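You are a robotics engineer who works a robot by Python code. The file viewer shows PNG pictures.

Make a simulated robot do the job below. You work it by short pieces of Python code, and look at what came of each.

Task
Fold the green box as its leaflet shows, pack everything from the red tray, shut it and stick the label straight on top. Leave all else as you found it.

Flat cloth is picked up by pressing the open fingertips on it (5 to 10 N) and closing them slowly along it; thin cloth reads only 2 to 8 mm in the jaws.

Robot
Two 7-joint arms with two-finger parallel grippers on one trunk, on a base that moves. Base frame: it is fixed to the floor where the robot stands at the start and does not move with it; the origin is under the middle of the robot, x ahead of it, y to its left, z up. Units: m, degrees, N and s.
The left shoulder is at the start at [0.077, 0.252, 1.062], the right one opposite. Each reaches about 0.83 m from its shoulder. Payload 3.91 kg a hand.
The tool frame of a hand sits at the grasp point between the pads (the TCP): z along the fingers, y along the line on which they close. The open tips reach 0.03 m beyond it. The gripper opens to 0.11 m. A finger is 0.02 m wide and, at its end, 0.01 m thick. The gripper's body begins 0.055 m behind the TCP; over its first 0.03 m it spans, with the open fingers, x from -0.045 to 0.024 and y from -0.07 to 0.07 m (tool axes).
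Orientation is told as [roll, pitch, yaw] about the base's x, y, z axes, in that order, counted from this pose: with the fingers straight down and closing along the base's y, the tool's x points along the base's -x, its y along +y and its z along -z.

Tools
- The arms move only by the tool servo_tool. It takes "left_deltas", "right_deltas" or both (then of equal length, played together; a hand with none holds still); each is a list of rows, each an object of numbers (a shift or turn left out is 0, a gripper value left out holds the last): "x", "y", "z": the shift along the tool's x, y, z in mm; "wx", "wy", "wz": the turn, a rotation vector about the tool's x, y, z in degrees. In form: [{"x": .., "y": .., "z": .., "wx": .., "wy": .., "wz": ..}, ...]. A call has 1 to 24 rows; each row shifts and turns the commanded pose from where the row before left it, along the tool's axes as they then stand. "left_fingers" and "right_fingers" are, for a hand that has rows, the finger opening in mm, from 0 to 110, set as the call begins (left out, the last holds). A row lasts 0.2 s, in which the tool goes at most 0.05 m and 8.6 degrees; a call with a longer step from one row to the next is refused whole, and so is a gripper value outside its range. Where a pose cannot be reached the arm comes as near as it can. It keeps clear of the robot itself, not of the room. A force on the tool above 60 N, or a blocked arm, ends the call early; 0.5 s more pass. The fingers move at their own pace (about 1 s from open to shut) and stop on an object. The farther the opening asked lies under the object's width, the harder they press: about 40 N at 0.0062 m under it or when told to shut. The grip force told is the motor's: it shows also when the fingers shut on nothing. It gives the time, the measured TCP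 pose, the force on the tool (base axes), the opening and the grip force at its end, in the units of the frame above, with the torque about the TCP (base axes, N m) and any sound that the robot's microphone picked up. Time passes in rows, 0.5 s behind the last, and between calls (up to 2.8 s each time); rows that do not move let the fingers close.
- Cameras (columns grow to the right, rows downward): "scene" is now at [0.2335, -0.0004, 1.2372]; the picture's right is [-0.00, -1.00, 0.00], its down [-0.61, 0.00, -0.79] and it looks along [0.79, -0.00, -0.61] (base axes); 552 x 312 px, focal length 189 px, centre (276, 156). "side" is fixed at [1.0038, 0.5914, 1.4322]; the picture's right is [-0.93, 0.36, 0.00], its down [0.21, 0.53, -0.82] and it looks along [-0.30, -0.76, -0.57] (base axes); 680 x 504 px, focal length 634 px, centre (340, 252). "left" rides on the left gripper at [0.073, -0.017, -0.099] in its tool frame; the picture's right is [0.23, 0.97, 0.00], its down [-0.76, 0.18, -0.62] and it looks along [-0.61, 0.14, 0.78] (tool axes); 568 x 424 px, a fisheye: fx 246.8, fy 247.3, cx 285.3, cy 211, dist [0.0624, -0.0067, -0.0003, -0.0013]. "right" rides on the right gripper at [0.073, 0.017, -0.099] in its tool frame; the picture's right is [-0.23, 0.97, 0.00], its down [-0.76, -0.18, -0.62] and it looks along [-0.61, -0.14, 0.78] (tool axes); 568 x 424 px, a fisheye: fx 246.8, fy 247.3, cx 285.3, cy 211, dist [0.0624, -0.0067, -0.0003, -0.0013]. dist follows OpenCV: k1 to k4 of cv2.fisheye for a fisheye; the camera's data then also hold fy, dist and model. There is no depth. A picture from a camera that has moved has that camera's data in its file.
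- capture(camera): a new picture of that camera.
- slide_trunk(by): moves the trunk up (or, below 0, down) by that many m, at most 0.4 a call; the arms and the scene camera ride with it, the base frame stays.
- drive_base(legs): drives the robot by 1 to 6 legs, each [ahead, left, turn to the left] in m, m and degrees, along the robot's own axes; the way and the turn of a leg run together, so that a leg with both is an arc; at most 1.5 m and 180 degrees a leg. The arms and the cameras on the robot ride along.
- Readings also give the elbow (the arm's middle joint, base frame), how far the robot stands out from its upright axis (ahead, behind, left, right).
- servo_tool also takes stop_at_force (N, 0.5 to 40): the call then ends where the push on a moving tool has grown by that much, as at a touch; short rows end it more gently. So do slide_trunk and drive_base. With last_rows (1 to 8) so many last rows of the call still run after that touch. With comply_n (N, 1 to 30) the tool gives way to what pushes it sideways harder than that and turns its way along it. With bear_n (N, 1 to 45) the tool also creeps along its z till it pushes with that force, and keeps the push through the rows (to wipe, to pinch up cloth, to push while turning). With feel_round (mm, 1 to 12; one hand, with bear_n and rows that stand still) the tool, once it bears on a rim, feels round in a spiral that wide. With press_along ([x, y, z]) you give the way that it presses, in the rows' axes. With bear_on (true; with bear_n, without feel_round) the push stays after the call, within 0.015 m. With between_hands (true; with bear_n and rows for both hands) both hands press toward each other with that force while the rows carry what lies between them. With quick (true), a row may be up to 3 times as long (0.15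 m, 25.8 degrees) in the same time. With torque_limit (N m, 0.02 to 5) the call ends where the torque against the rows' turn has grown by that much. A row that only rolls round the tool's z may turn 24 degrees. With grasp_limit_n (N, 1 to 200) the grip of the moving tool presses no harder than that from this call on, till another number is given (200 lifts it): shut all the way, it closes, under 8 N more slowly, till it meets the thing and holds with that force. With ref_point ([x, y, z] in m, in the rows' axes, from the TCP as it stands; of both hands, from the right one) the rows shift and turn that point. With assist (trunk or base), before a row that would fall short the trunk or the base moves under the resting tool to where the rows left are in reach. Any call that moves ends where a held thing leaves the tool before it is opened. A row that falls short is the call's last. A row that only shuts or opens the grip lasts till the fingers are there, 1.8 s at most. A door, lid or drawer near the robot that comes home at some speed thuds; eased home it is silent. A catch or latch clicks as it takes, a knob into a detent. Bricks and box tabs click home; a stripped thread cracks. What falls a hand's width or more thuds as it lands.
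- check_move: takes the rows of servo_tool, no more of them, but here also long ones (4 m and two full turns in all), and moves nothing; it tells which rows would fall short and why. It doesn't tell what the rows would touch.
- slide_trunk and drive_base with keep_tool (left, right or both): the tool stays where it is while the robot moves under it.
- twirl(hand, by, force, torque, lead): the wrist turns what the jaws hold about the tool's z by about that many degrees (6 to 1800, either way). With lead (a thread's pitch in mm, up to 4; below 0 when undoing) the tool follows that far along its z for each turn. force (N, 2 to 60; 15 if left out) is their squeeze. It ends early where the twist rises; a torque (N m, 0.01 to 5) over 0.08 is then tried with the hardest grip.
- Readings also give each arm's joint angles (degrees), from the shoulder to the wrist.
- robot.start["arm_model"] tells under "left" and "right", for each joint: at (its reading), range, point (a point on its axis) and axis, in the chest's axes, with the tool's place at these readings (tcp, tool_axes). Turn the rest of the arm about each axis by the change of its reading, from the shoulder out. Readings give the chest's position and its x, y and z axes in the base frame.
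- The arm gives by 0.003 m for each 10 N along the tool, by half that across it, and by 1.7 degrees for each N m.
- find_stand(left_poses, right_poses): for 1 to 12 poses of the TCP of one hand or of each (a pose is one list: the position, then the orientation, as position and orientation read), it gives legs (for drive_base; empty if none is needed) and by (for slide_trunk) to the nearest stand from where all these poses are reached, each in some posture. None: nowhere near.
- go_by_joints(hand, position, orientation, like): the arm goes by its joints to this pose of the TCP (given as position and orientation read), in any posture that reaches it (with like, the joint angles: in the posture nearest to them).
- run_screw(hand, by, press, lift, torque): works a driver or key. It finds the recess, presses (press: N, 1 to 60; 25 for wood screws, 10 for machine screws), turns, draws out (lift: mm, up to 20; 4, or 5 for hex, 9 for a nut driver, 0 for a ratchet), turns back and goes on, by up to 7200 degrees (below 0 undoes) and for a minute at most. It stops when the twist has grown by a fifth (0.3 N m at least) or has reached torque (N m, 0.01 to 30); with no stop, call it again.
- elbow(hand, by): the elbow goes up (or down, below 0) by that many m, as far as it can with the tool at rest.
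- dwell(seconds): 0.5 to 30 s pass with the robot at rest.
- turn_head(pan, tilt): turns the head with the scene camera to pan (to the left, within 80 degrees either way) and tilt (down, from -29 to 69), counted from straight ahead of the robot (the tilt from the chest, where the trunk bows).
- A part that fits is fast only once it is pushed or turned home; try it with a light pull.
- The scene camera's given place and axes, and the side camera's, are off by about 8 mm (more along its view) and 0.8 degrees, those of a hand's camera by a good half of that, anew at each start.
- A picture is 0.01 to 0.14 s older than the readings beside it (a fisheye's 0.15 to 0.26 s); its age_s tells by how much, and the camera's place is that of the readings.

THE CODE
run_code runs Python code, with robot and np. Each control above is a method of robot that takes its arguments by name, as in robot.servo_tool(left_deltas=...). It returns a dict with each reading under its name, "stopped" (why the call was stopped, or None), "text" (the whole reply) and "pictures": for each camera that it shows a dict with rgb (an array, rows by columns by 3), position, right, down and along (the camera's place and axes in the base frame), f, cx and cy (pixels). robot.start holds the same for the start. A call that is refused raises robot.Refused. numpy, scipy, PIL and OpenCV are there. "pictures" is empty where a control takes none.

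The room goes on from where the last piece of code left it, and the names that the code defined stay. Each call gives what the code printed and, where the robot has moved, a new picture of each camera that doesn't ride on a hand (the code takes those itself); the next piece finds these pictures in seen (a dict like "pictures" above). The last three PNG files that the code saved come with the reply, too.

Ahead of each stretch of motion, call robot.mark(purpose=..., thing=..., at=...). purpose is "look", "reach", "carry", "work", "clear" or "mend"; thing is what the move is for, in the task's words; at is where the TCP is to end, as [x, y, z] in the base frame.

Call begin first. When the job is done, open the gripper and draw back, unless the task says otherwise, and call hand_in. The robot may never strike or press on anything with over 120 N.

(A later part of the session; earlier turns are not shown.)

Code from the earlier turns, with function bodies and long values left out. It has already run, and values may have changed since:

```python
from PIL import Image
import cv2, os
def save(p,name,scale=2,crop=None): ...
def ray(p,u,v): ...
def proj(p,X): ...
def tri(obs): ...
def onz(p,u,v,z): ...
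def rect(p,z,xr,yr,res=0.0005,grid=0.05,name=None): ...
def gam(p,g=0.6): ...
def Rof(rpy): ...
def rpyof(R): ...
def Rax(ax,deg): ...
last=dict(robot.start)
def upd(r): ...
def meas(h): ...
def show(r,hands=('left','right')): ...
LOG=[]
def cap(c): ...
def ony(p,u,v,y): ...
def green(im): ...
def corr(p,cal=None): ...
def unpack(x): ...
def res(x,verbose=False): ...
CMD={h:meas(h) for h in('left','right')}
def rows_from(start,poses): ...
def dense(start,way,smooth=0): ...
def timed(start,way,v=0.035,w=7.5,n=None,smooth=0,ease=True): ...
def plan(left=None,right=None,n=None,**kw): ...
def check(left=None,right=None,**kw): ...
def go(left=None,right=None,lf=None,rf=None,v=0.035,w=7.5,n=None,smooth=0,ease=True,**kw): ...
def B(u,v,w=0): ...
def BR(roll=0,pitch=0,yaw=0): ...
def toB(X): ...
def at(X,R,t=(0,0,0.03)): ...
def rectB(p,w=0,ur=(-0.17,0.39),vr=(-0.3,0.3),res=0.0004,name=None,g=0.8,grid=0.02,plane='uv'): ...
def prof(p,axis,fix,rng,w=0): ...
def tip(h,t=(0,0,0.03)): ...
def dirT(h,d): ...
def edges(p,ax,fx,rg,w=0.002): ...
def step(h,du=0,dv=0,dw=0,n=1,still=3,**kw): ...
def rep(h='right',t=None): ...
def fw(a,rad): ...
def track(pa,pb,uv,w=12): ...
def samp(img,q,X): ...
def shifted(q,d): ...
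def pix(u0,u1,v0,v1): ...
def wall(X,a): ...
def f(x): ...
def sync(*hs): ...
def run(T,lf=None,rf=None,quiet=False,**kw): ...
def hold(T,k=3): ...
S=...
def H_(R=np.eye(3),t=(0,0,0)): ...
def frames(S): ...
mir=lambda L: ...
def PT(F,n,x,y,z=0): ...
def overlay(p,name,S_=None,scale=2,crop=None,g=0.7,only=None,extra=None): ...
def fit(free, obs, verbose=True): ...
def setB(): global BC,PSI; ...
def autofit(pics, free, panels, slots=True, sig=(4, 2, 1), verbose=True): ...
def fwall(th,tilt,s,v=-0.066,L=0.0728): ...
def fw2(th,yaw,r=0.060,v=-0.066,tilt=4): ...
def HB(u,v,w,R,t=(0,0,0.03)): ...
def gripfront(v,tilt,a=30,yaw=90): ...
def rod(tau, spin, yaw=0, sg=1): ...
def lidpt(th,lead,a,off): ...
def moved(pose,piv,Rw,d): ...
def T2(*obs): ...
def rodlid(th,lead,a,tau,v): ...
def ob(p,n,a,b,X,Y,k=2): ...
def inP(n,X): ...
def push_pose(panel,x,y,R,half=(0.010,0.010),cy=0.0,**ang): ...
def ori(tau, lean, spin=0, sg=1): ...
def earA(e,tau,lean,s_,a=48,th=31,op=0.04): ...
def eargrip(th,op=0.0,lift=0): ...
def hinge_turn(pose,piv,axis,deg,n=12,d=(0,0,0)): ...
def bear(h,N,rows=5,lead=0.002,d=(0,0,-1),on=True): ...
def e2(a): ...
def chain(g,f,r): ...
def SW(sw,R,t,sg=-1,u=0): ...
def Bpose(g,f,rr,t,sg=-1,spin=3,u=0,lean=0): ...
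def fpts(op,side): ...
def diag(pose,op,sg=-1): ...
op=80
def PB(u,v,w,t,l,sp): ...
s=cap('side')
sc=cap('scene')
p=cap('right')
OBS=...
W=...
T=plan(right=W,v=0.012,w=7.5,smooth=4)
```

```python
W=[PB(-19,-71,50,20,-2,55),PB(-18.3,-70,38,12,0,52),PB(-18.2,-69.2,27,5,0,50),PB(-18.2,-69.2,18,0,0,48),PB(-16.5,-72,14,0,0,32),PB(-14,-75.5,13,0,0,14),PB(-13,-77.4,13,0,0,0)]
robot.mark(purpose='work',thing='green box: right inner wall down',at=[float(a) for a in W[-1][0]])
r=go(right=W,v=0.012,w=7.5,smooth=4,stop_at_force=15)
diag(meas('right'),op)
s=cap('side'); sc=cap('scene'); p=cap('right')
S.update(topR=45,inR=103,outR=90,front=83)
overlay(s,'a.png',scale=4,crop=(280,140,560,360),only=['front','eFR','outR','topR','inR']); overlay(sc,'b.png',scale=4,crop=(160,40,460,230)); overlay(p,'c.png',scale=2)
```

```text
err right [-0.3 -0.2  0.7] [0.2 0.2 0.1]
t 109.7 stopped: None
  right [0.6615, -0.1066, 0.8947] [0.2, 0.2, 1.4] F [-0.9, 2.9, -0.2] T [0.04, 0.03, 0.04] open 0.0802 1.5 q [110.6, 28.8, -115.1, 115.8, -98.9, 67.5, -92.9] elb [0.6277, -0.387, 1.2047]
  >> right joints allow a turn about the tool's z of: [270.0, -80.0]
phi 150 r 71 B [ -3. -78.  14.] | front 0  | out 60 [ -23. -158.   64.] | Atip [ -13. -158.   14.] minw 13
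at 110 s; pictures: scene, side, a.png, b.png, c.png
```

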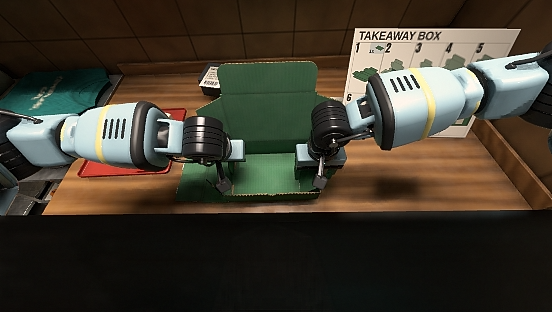

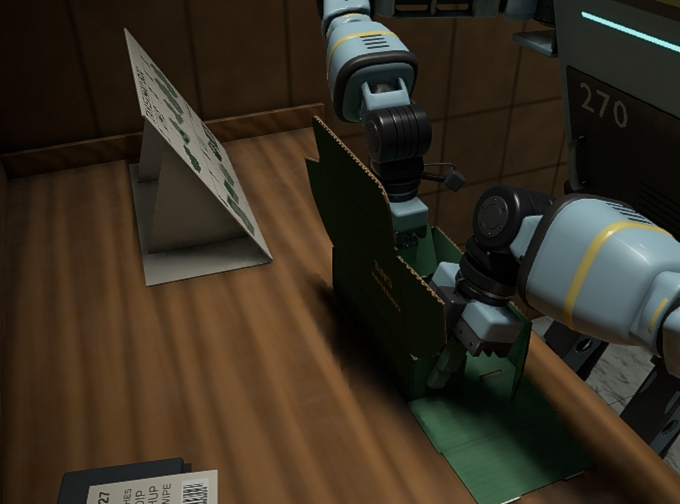

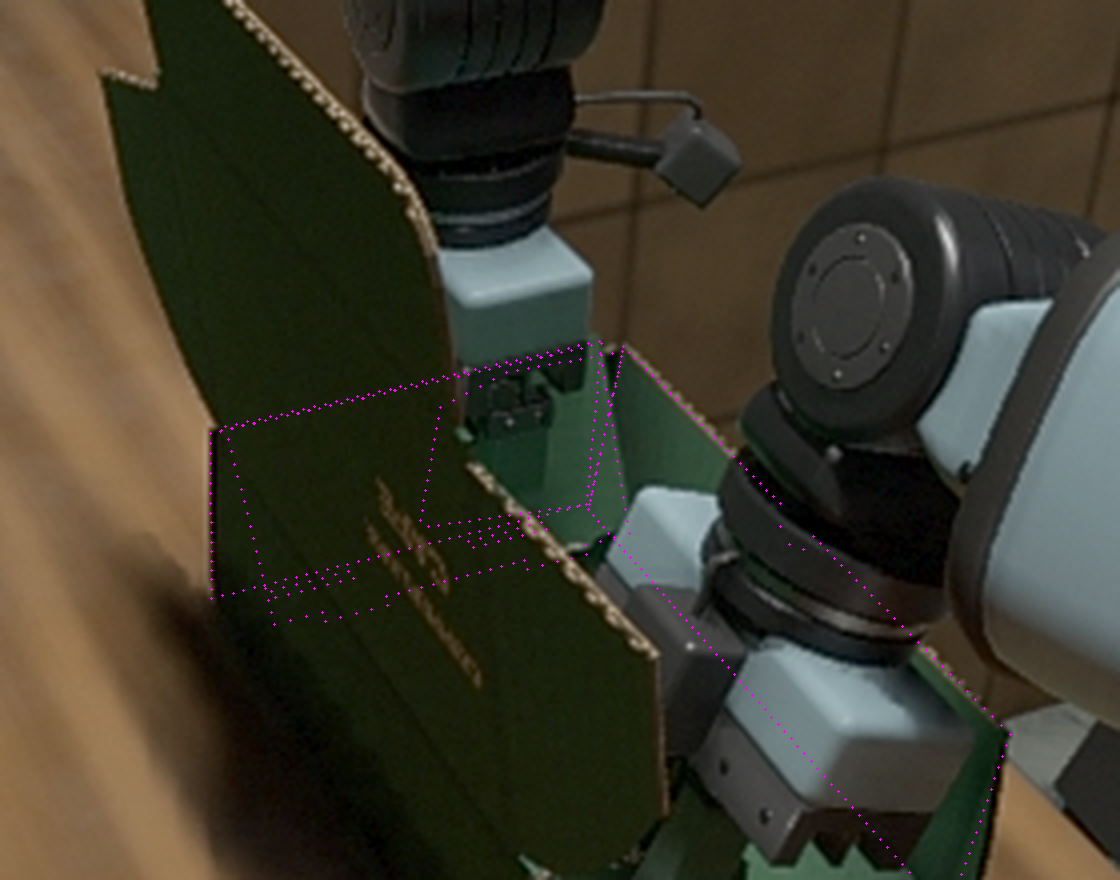

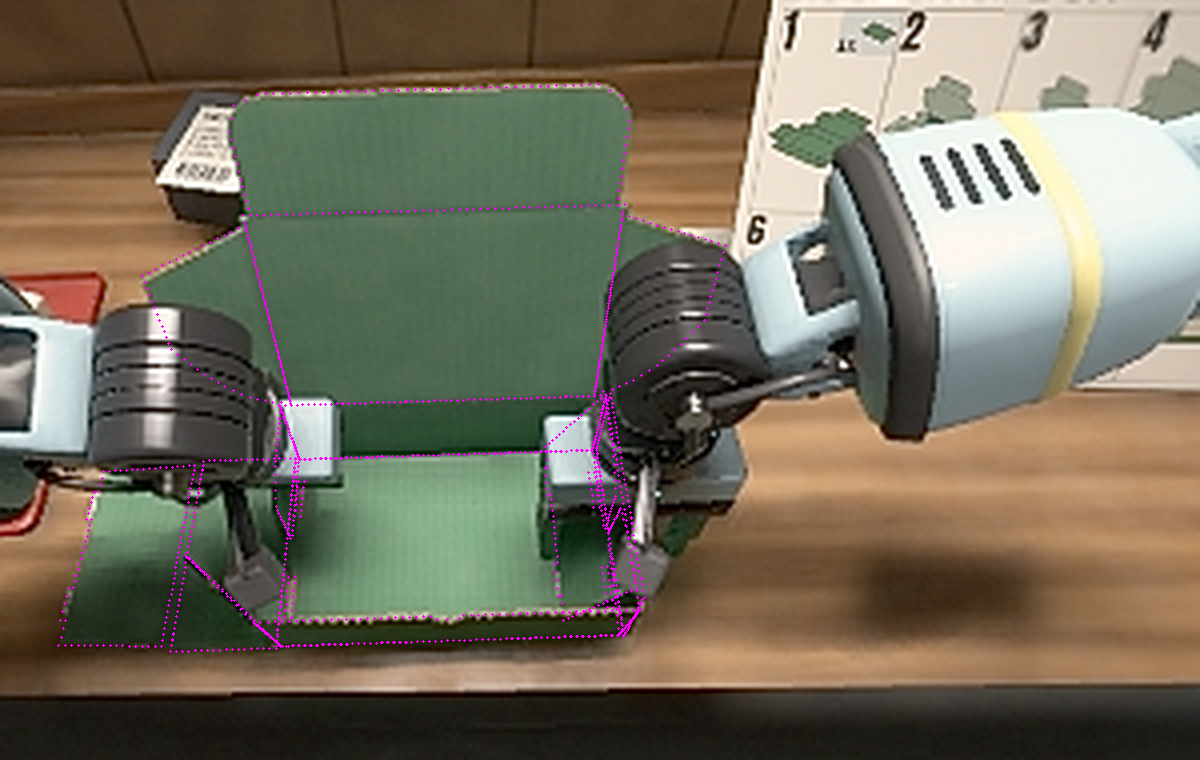

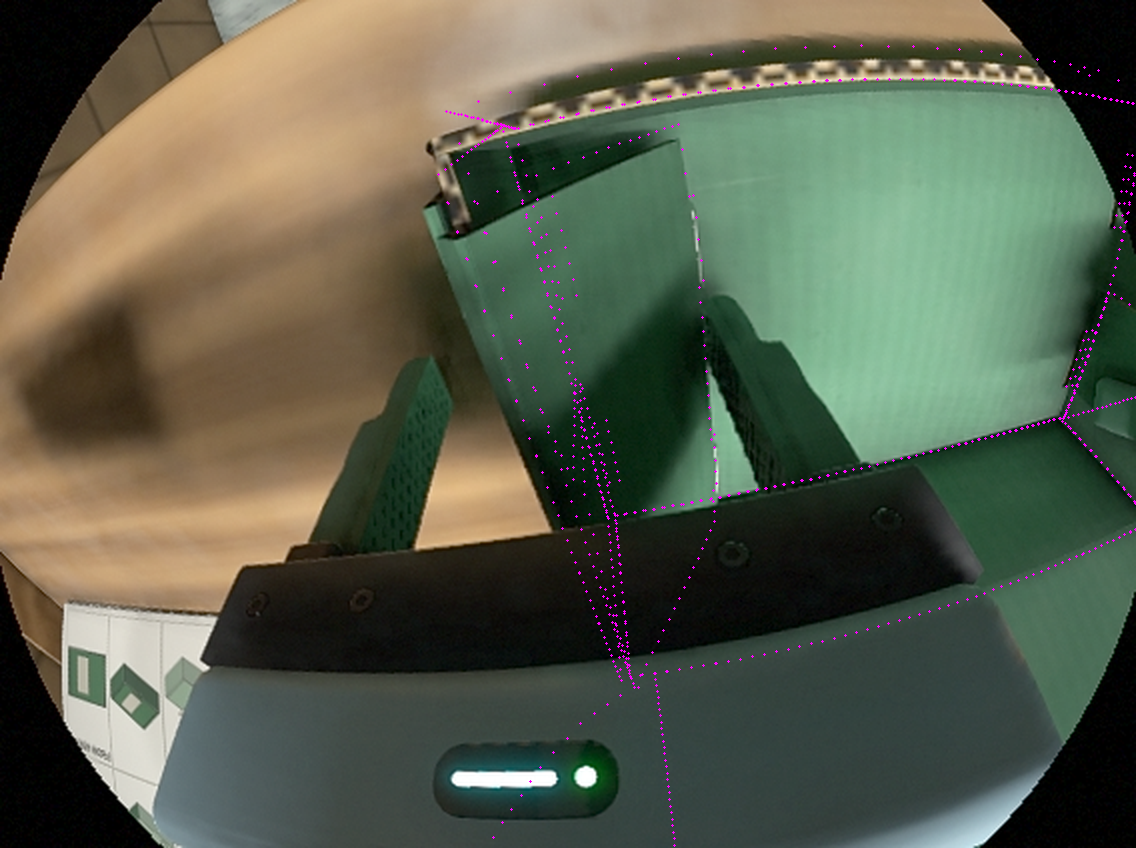

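```python
OBS=[ob(p,'front',-117,72.3,435,147),ob(p,'outR',77.5,73,432,205),ob(p,'inR',73.5,0,458,236),ob(p,'inR',70.5,71.6,678,141),ob(p,'back',-117,0,1065,418),
 ob(s,'back',117,0,280+217/4,140+596/4,1),ob(s,'back',-117,0,408.5,404.5,1),ob(s,'front',117,72.3,280+1006/4,140+735/4,1),ob(s,'front',-117,72.3,280+624/4,140+345/4,1),ob(s,'outR',77.5,73,280+596/4,140+340/4,1)]
fit(['x','y','psi','front','outR','topR','inR'],OBS)
overlay(p,'a.png',scale=2)
F=frames(S); print([ (toB(PT(F,n,0,y))*1000).round(1) for n,y in(('outR',0),('outR',73),('inR',0),('inR',71.6))]); print(tip('right'))
```

```text
{'x': np.float64(0.6735), 'y': np.float64(0.0102), 'psi': np.float64(2.3748), 'front': np.float64(83.2428), 'outR': np.float64(90.3067), 'topR': np.float64(31.8534), 'inR': np.float64(113.9156)} res [ 0.6 -0.7  0.1 -0.1 -0.   0.2 -0.1 -1.5 -2.2 -0.5 -1.9  2.4  0.1 -0.4 -0.1 -1.7 -3.3  0.  -1.5  0.7]
[array([   3.7, -121.5,    0.2]), array([   3.7, -121.1,   73.2]), array([   3.6, -117.6,   78.8]), array([  2.9, -77.6,  19.4])]
[ -13.4 -117.5   13.7]
at 110 s; pictures: a.png
```

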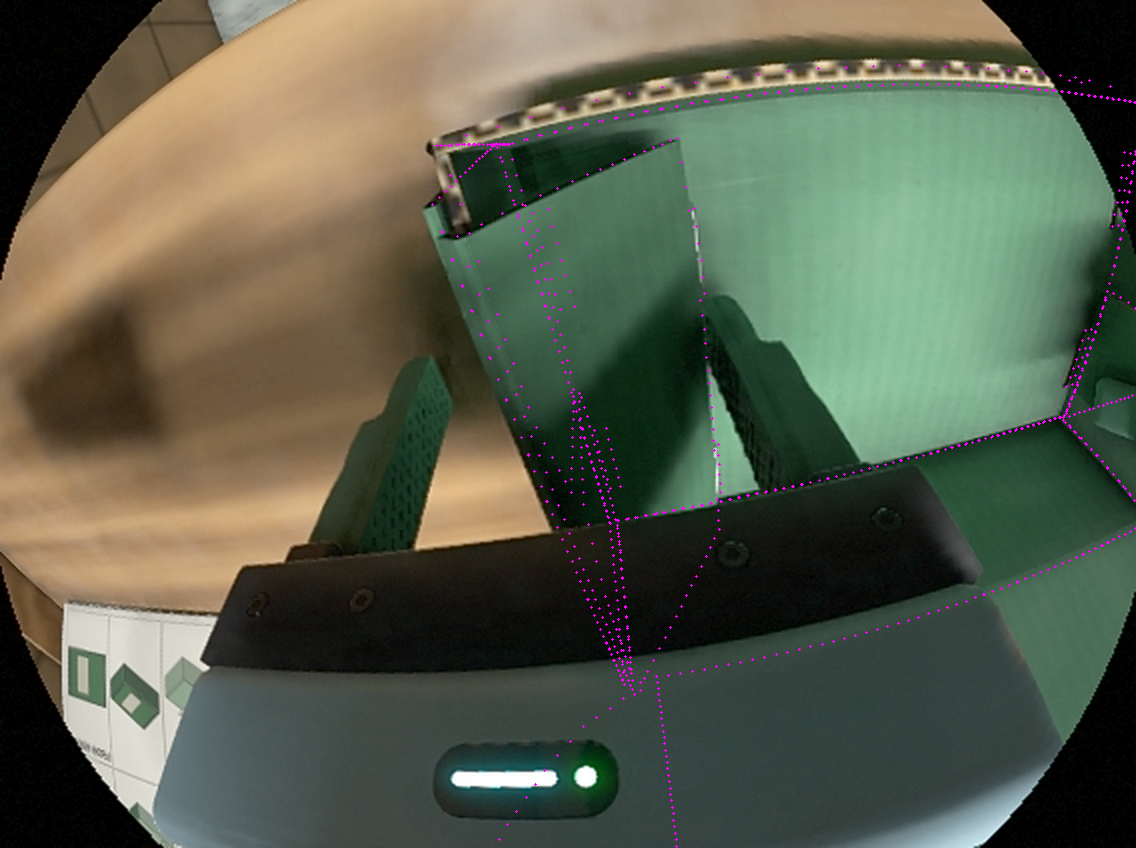

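```python
sides=[q for q in LOG if q.get('cam')=='side' and 'hands' in q]
print(len(sides))
def handcrop(q,h,k=6,R_=55):
    P_,R,o=q['hands'][h]; c=corr(q); ctr=proj(c,P_+R@np.array([0,0,-0.05]))
    x0,y0=int(ctr[0]-R_),int(ctr[1]-R_)
    im=np.array(Image.fromarray(gam(q,0.6)['rgb']).crop((x0,y0,x0+2*R_,y0+2*R_)).resize((2*R_*k,2*R_*k),Image.LANCZOS))
    for (xa,xb,ya,yb,z,col) in[(-45,24,-70,70,-55,(255,255,0)),(-24,24,-70,70,-55,(255,0,255))]:
        C=[(xa,ya),(xb,ya),(xb,yb),(xa,yb)]
        for i in range(4):
            a=np.array([*C[i],z])/1000;b=np.array([*C[(i+1)%4],z])/1000
            for t in np.linspace(0,1,25):
                u,v=(proj(c,P_+R@(a+(b-a)*t))-[x0,y0])*k; cv2.circle(im,(int(u),int(v)),1,col,-1)
    return im
for i,q in enumerate(sides):
    out=[]
    for h in('left','right'):
        P_,R,o=q['hands'][h]; d=R.T@(q['position']-P_); out.append((d/np.linalg.norm(d)).round(2))
    print(i,out)
```

```text
39
0 [array([-0.71,  0.51, -0.49]), array([-0.63,  0.69, -0.35])]
1 [array([-0.77,  0.55, -0.33]), array([-0.66,  0.72, -0.23])]
2 [array([-0.39,  0.8 , -0.46]), array([-0.4 ,  0.87, -0.28])]
3 [array([-0.41,  0.62, -0.67]), array([-0.69, -0.48, -0.54])]
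4 [array([-0.41,  0.62, -0.67]), array([-0.68, -0.47, -0.57])]
5 [array([-0.41,  0.61, -0.67]), array([-0.69, -0.46, -0.56])]
6 [array([-0.44,  0.61, -0.66]), array([-0.68, -0.5 , -0.54])]
7 [array([-0.43,  0.62, -0.66]), array([-0.68, -0.5 , -0.54])]
8 [array([-0.43,  0.61, -0.66]), array([-0.7 , -0.66, -0.28])]
9 [array([-0.43,  0.61, -0.66]), array([-0.72, -0.49, -0.49])]
10 [array([-0.43,  0.61, -0.66]), array([-0.84, -0.17, -0.52])]
11 [array([-0.43,  0.62, -0.66]), array([-0.84, -0.22, -0.5 ])]
12 [array([-0.43,  0.62, -0.66]), array([-0.84, -0.22, -0.5 ])]
13 [array([-0.43,  0.61, -0.66]), array([-0.83, -0.15, -0.54])]
14 [array([-0.43,  0.61, -0.66]), array([-0.76, -0.4 , -0.5 ])]
15 [array([-0.43,  0.61, -0.66]), array([-0.75, -0.42, -0.51])]
16 [array([-0.24, -0.24, -0.94]), array([-0.63, -0.65, -0.42])]
17 [array([ 0.26, -0.25, -0.93]), array([-0.74, -0.61, -0.28])]
18 [array([ 0.37, -0.2 , -0.91]), array([-0.66, -0.44, -0.61])]
19 [array([ 0.38, -0.2 , -0.9 ]), array([-0.65, -0.45, -0.6 ])]
20 [array([ 0.53, -0.39, -0.76]), array([-0.66, -0.45, -0.6 ])]
21 [array([ 0.54, -0.39, -0.75]), array([-0.66, -0.45, -0.6 ])]
22 [array([-0.28, -0.16, -0.95]), array([-0.66, -0.46, -0.6 ])]
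23 [array([-0.48, -0.04, -0.87]), array([-0.66, -0.46, -0.6 ])]
24 [array([-0.32,  0.14, -0.94]), array([-0.66, -0.46, -0.6 ])]
25 [array([ 0.14,  0.67, -0.73]), array([-0.66, -0.45, -0.6 ])]
26 [array([ 0.14,  0.64, -0.75]), array([-0.66, -0.45, -0.6 ])]
27 [array([-0.61,  0.61, -0.51]), array([-0.53,  0.84, -0.12])]
28 [array([-0.62,  0.61, -0.5 ]), array([-0.53,  0.84, -0.12])]
29 [array([-0.62,  0.61, -0.5 ]), array([-0.18,  0.98, -0.03])]
30 [array([-0.62,  0.61, -0.5 ]), array([-0.21,  0.97,  0.13])]
31 [array([-0.64,  0.52, -0.56]), array([-0.25,  0.95,  0.18])]
32 [array([-0.64,  0.52, -0.56]), array([-0.25,  0.95,  0.18])]
33 [array([-0.62,  0.6 , -0.5 ]), array([-0.27,  0.95,  0.15])]
34 [array([-0.62,  0.6 , -0.5 ]), array([-0.31,  0.95,  0.06])]
35 [array([-0.62,  0.61, -0.5 ]), array([-0.32,  0.95,  0.03])]
36 [array([-0.62,  0.61, -0.5 ]), array([0.51, 0.83, 0.21])]
37 [array([-0.62,  0.6 , -0.5 ]), array([ 0.49,  0.86, -0.09])]
38 [array([-0.62,  0.6 , -0.51]), array([-0.38,  0.73, -0.57])]
at 110 s; pictures: none, as the robot has not moved
```

```python
ims=[handcrop(sides[i],h,k=5,R_=50) for i,h in[(2,'left'),(1,'left'),(2,'right'),(34,'right'),(36,'right'),(9,'right')]]
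Image.fromarray(np.vstack([np.hstack(ims[:3]),np.hstack(ims[3:])])).save('a.png')
```

```text
at 110 s; pictures: a.png
```

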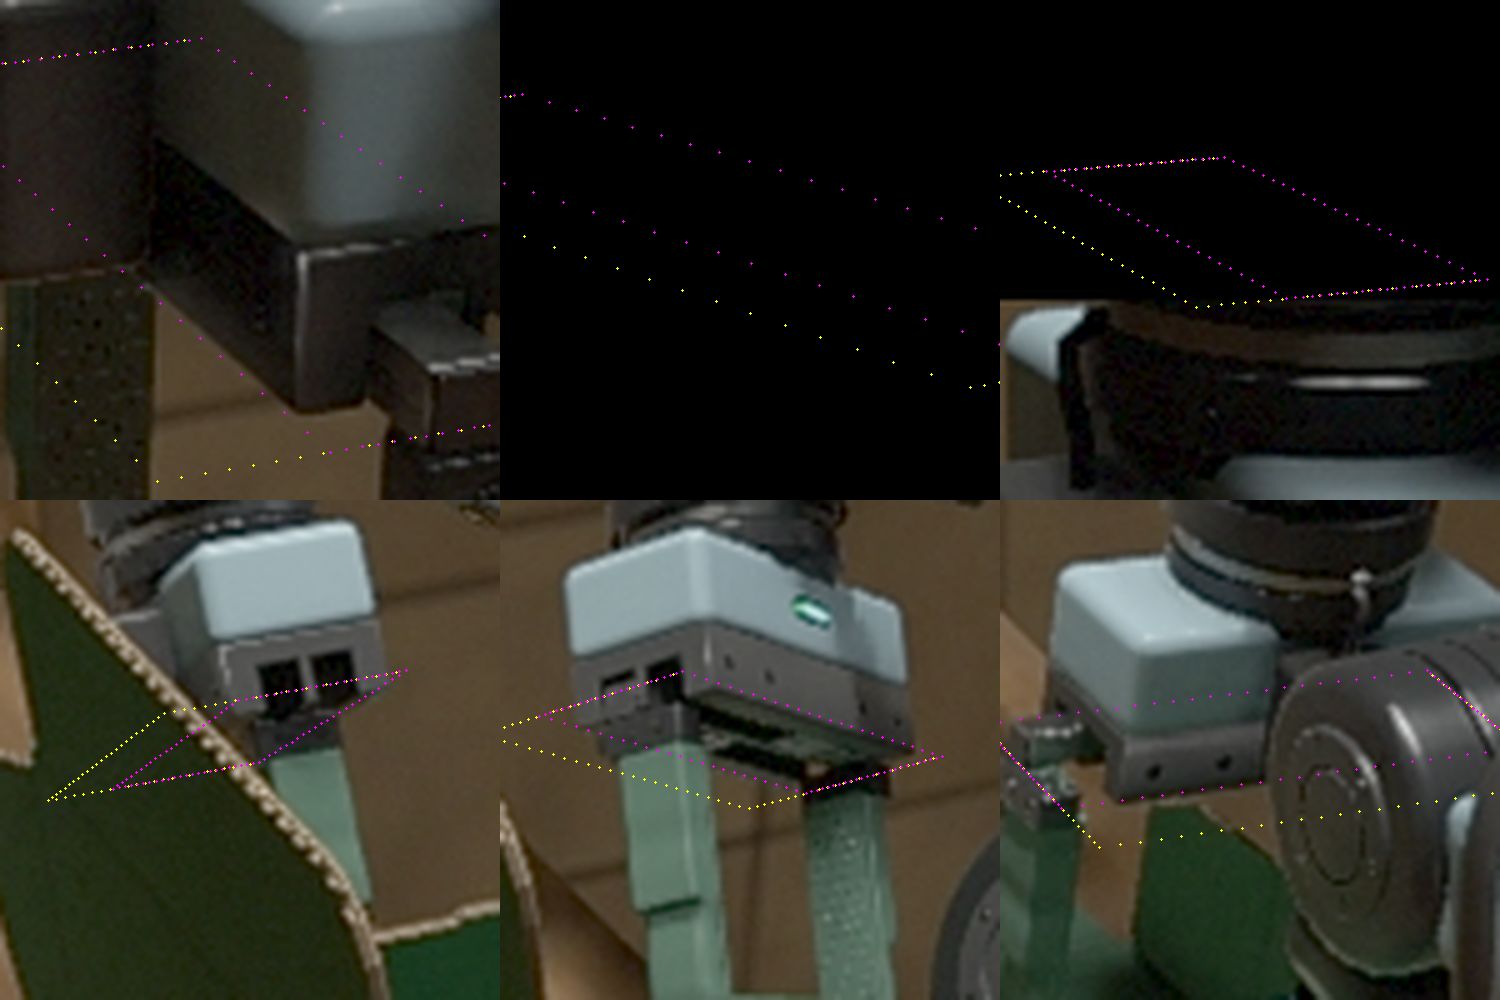

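```python
setB()
RP=ori(0,22,0,-1)
W=[HB(-30,-117.2,23,ori(0,10,0,-1)),HB(-50,-117.2,29,RP)]
Wp=[HB(-50,-117.2,9,RP)]
for q in W+Wp: diag(q,op); print('   housing edge',(toB(q[0]+q[1]@np.array([-0.045,0,-0.057]))*1000).round(1))
r=check(right=W+Wp)
```

```text
phi 147 r 65 B [-20. -77.  21.] | front 0  | out 61 [ -33. -157.   64.] | Atip [ -30. -157.   23.] minw 21
   housing edge [  29.4 -117.2  100.9]
phi 145 r 62 B [-41. -77.  25.] | front 0  | out 61 [ -36. -157.   64.] | Atip [ -50. -157.   29.] minw 25
   housing edge [  24.3 -117.2   92.8]
phi 150 r 71 B [-48. -77.  14.] | front 0  | out 61 [ -39. -157.   64.] | Atip [ -50. -157.    9.] minw 5
   housing edge [  24.3 -117.2   72.8]
every row is in reach
at 110 s; pictures: scene, side
```

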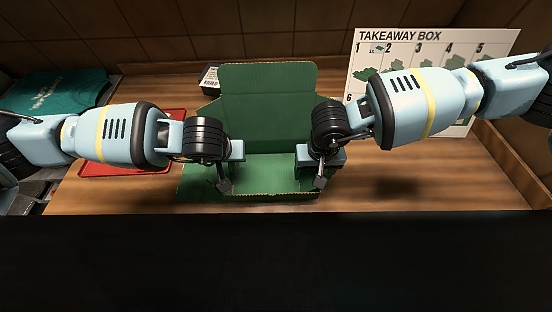

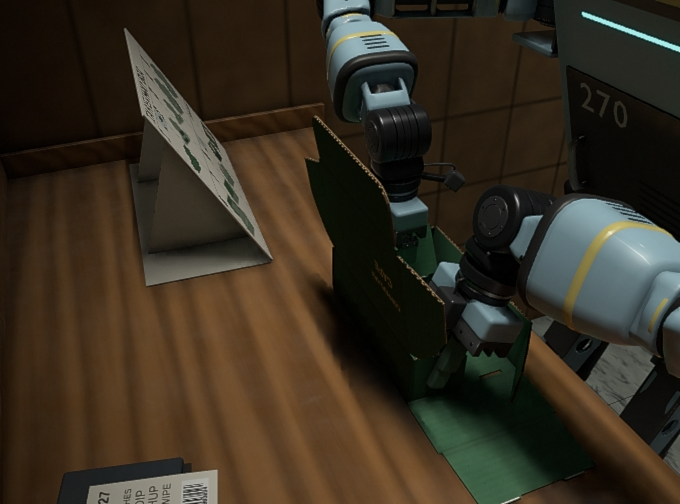

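```python
W=[HB(-15,-117.2,22,ori(0,5,0,-1)),HB(-28,-117.2,25,ori(0,13,0,-1)),HB(-43,-117.2,27,RP)]
robot.mark(purpose='work',thing='green box: right inner wall, tabs into slots',at=[float(a) for a in W[-1][0]])
r=go(right=W,v=0.012,w=6,smooth=3)
s=cap('side'); sc=cap('scene'); p=cap('right')
overlay(s,'a.png',scale=2); overlay(sc,'b.png',scale=4,crop=(160,40,460,230)); overlay(p,'c.png',scale=2)
```

```text
err right [3.  1.2 0.3] [ 0.  -1.1 -0.9]
t 111.2 stopped: None
  right [0.6497, -0.1071, 0.9061] [0.0, 20.9, 1.5] F [5.9, 8.9, -7.3] T [-0.24, -0.46, -0.33] open 0.0807 3.6 q [108.4, 27.2, -111.4, 104.4, -74.6, 75.2, -109.8] elb [0.6314, -0.3778, 1.1948]
  >> right joints allow a turn about the tool's z of: [300.0, -60.0]
at 111 s; pictures: scene, side, a.png, b.png, c.png
```

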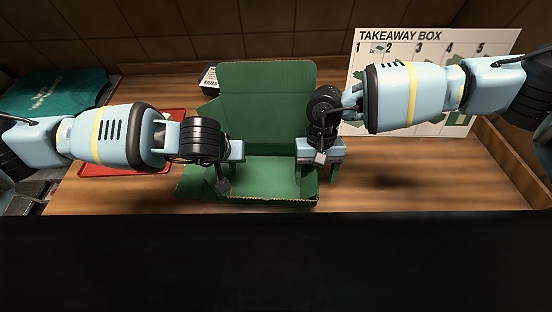

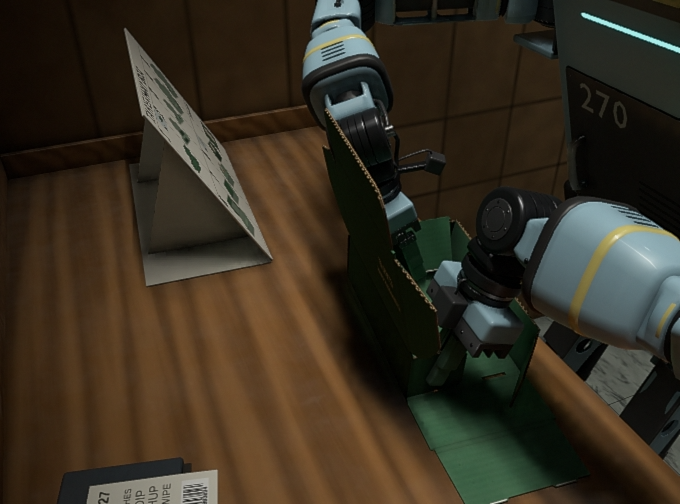

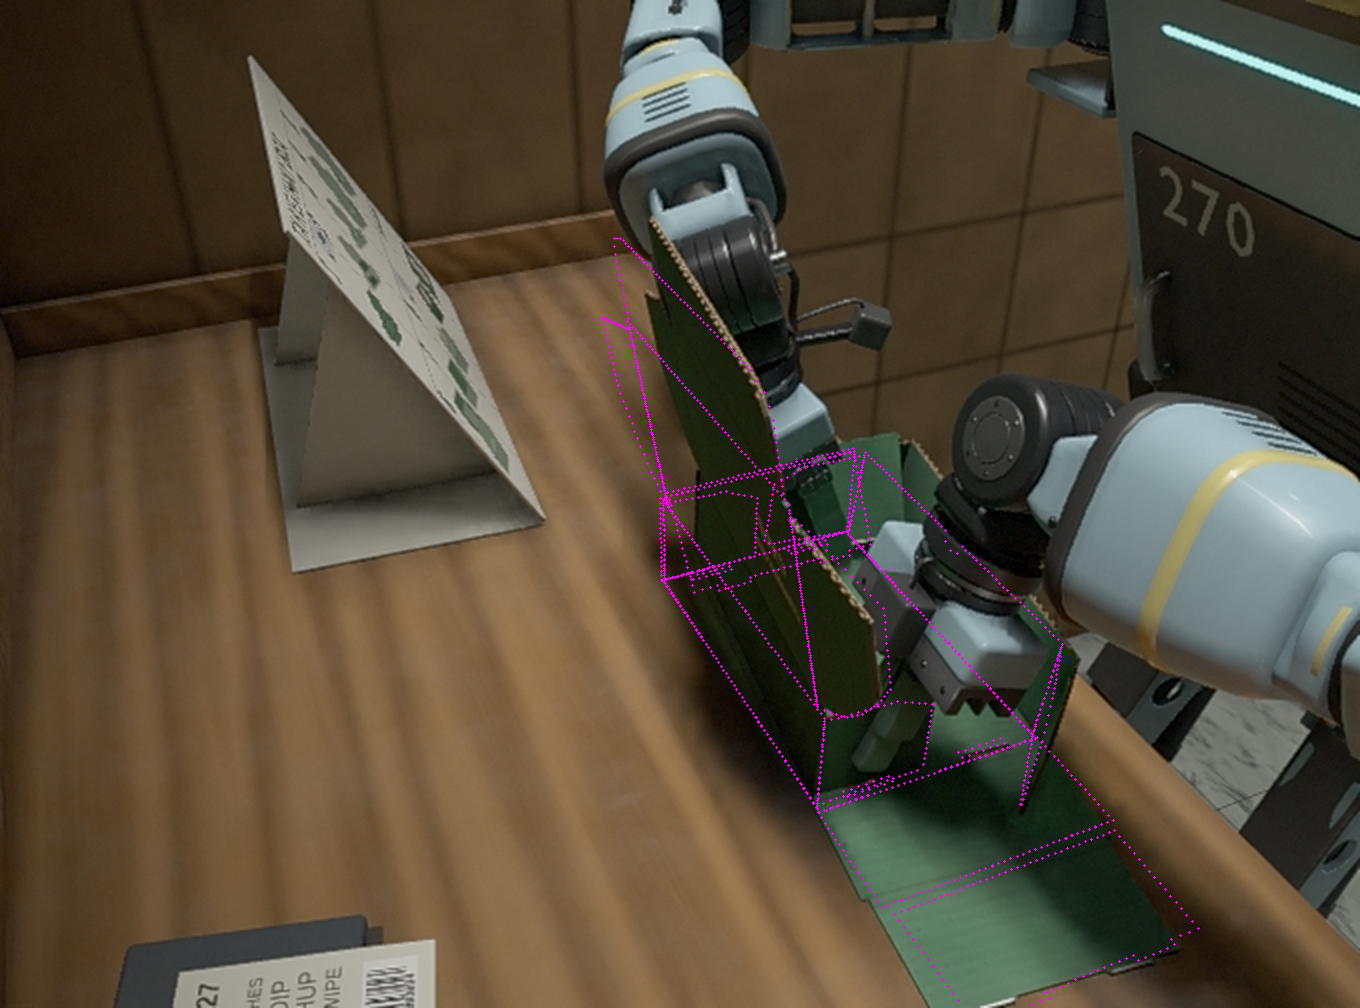

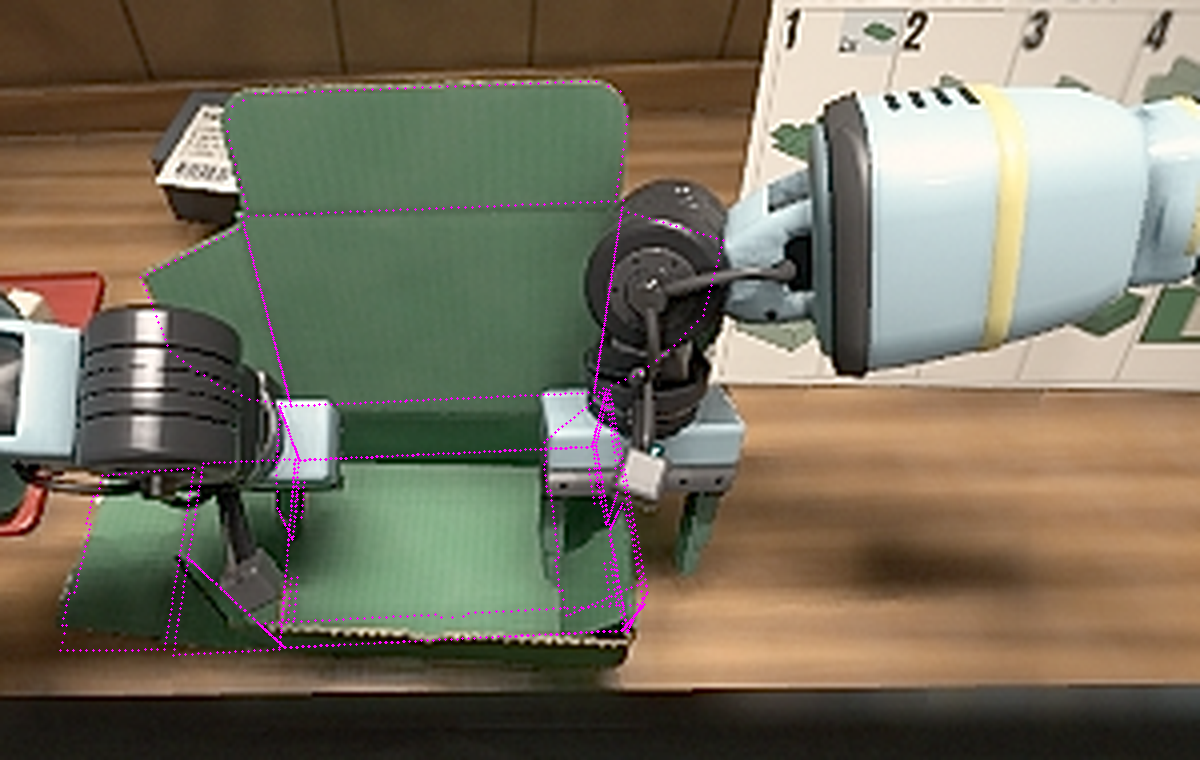

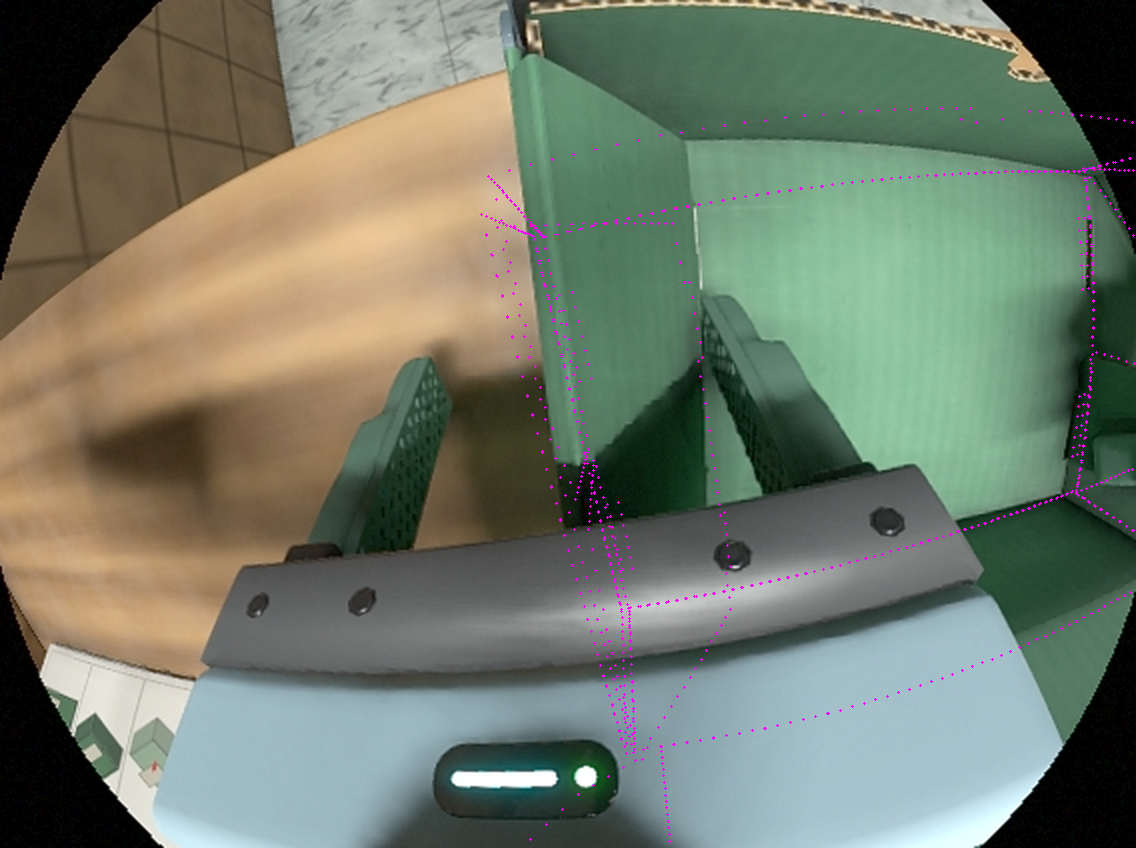

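```python
OBS=[ob(p,'front',-117,72.3,533,10),ob(p,'inR',73.5,0,532,54),ob(p,'inR',70.5,71.6,688,142),ob(p,'front',117,0,1090,172),ob(p,'back',-117,0,1066,492),
 ob(s,'back',-117,0,817,808),ob(s,'front',117,72.3,1078,660),ob(s,'front',-117,72.3,908,437),ob(s,'back',117,72.4,699,472),ob(sc,'front',-117,72.3,160+628/4,40+643/4,1),ob(sc,'front',-117,0,160+618/4,40+665/4,1)]
fit(['x','y','z','psi','roll','pitch','front','topR','inR'],OBS)
overlay(p,'a.png',scale=2); overlay(s,'b.png',scale=2)
print(last['left_contact_force'],last['left_ft_torque'],last['left_position'],last['left_orientation'])
P_,R=meas('right'); print(inP('base',P_+R@np.array([0,0,0.03])))
F=frames(S); print(PT(F,'base',0,120.3),PT(F,'base',0,-120.3))
```

```text
{'x': np.float64(0.6605), 'y': np.float64(0.0121), 'z': np.float64(0.858), 'psi': np.float64(-3.3548), 'roll': np.float64(-3.8567), 'pitch': np.float64(-0.0217), 'front': np.float64(82.8497), 'topR': np.float64(15.6387), 'inR': np.float64(132.311)} res [ 0.3 -0.2 -0.1 -0.6  0.1  0.8 -0.1 -1.  -0.7 -0.6 -1.1 -3.2  0.7  0.4 -0.2  1.4 -1.3  2.  -0.1 -1.6 -0.7 -1.4]
[-4.2, -2.5, 24.6] [-1.05, 0.39, -0.24] [0.7039, 0.126, 0.9049] [-3.0, -21.4, -0.1]
[ -14.5 -121.6   11.9]
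[0.6676 0.1319 0.85  ] [ 0.6535 -0.1077  0.8661]
at 111 s; pictures: a.png, b.png
```

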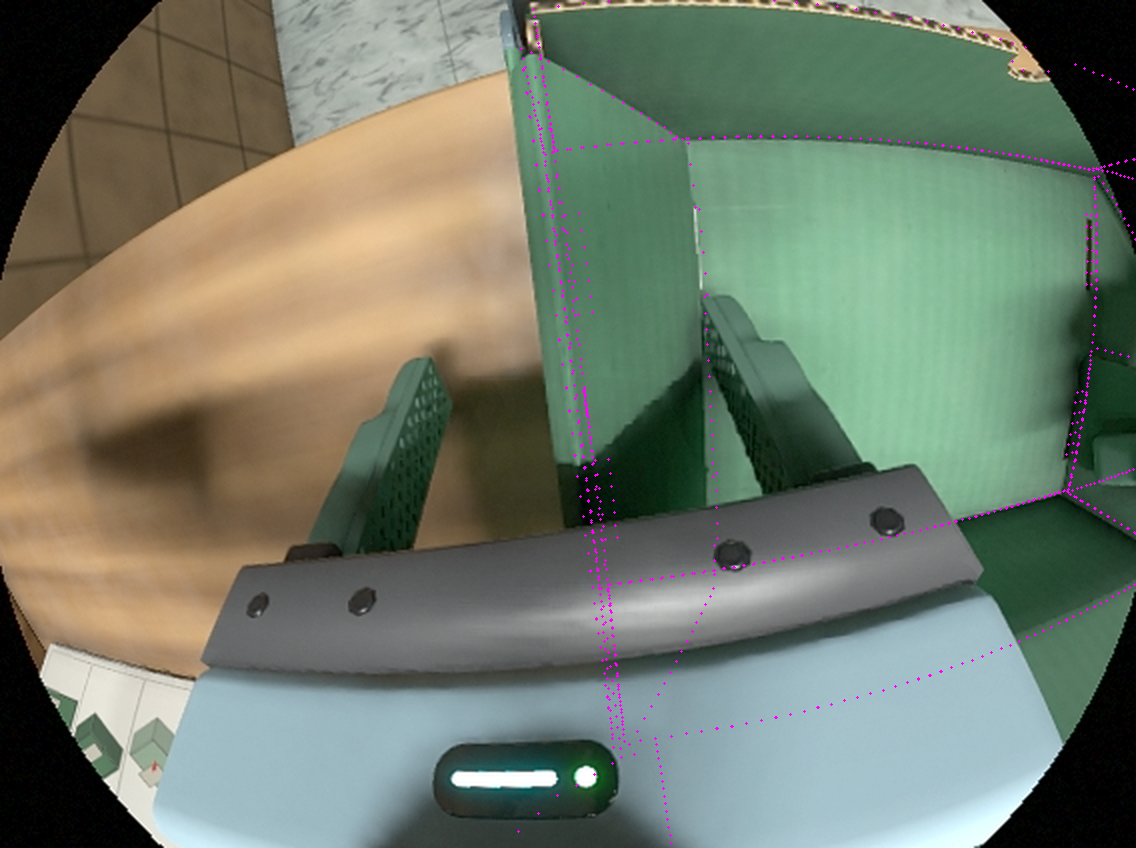

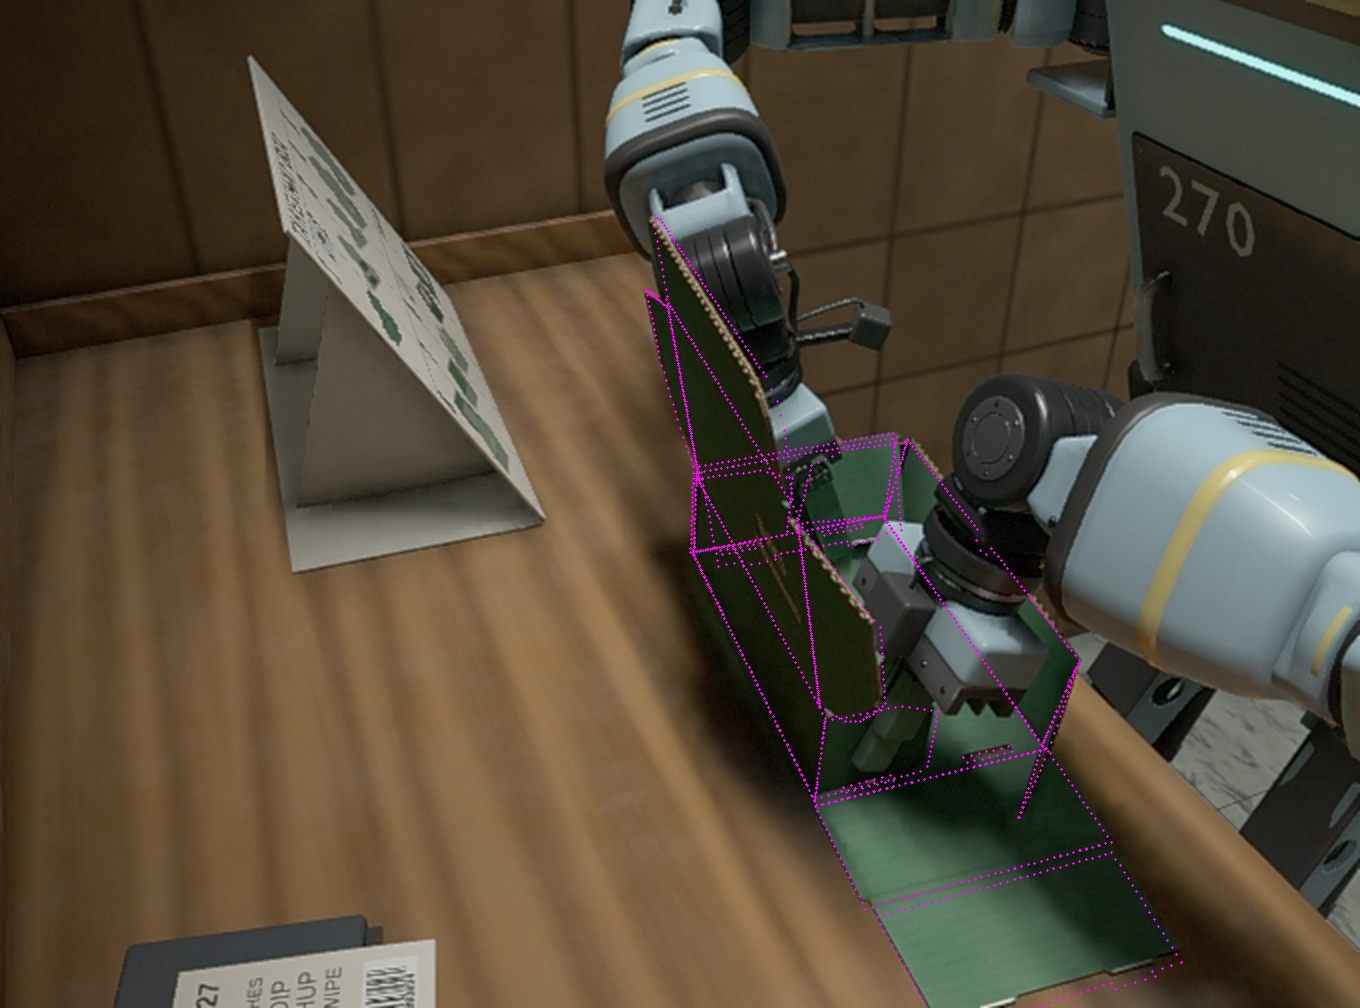

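```python
S.update(x=0.6613,y=0.0118,z=0.8512,psi=-3.0,roll=0,pitch=0,topR=32,inR=114); setB()
RP=ori(0,20,0,-1)
q=HB(-14.5,-117.2,15.5,RP)
print((q[0]-CMD['right'][0])*1000)
T=plan(right=[q],n=2); T=hold(T,4)
r=check(right=[q])
if 'every row' in r['text']:
    robot.mark(purpose='work',thing='green box: right inner wall out against the ears',at=[float(a) for a in q[0]])
    r=run(T,rf=0,grasp_limit_n=12)
    print(last['left_contact_force'],last['left_ft_torque'])
    s=cap('side'); sc=cap('scene'); p=cap('right')
    S.update(topR=50,inR=130)
    overlay(s,'a.png',scale=2); overlay(sc,'b.png',scale=4,crop=(160,40,460,230)); overlay(p,'c.png',scale=2)
```

```text
[  4.2688   3.2441 -11.1247]
every row is in reach
  err right [-0.1  0.3  1.1] [ 0.2 -0.1 -0.3]
t 112.9 stopped: None
  right [0.6508, -0.1047, 0.8958] [0.2, 19.9, -3.2] F [1.3, 3.6, -0.5] T [0.04, 0.0, -0.04] open 0.0595 1.8 q [107.2, 27.7, -111.7, 104.3, -76.3, 72.7, -105.5] elb [0.6301, -0.3808, 1.187]
  >> right joints allow a turn about the tool's z of: [290.0, -60.0]
[-1.3, -5.9, 23.8] [-0.24, 0.38, -0.2]
at 114 s; pictures: scene, side, a.png, b.png, c.png
```

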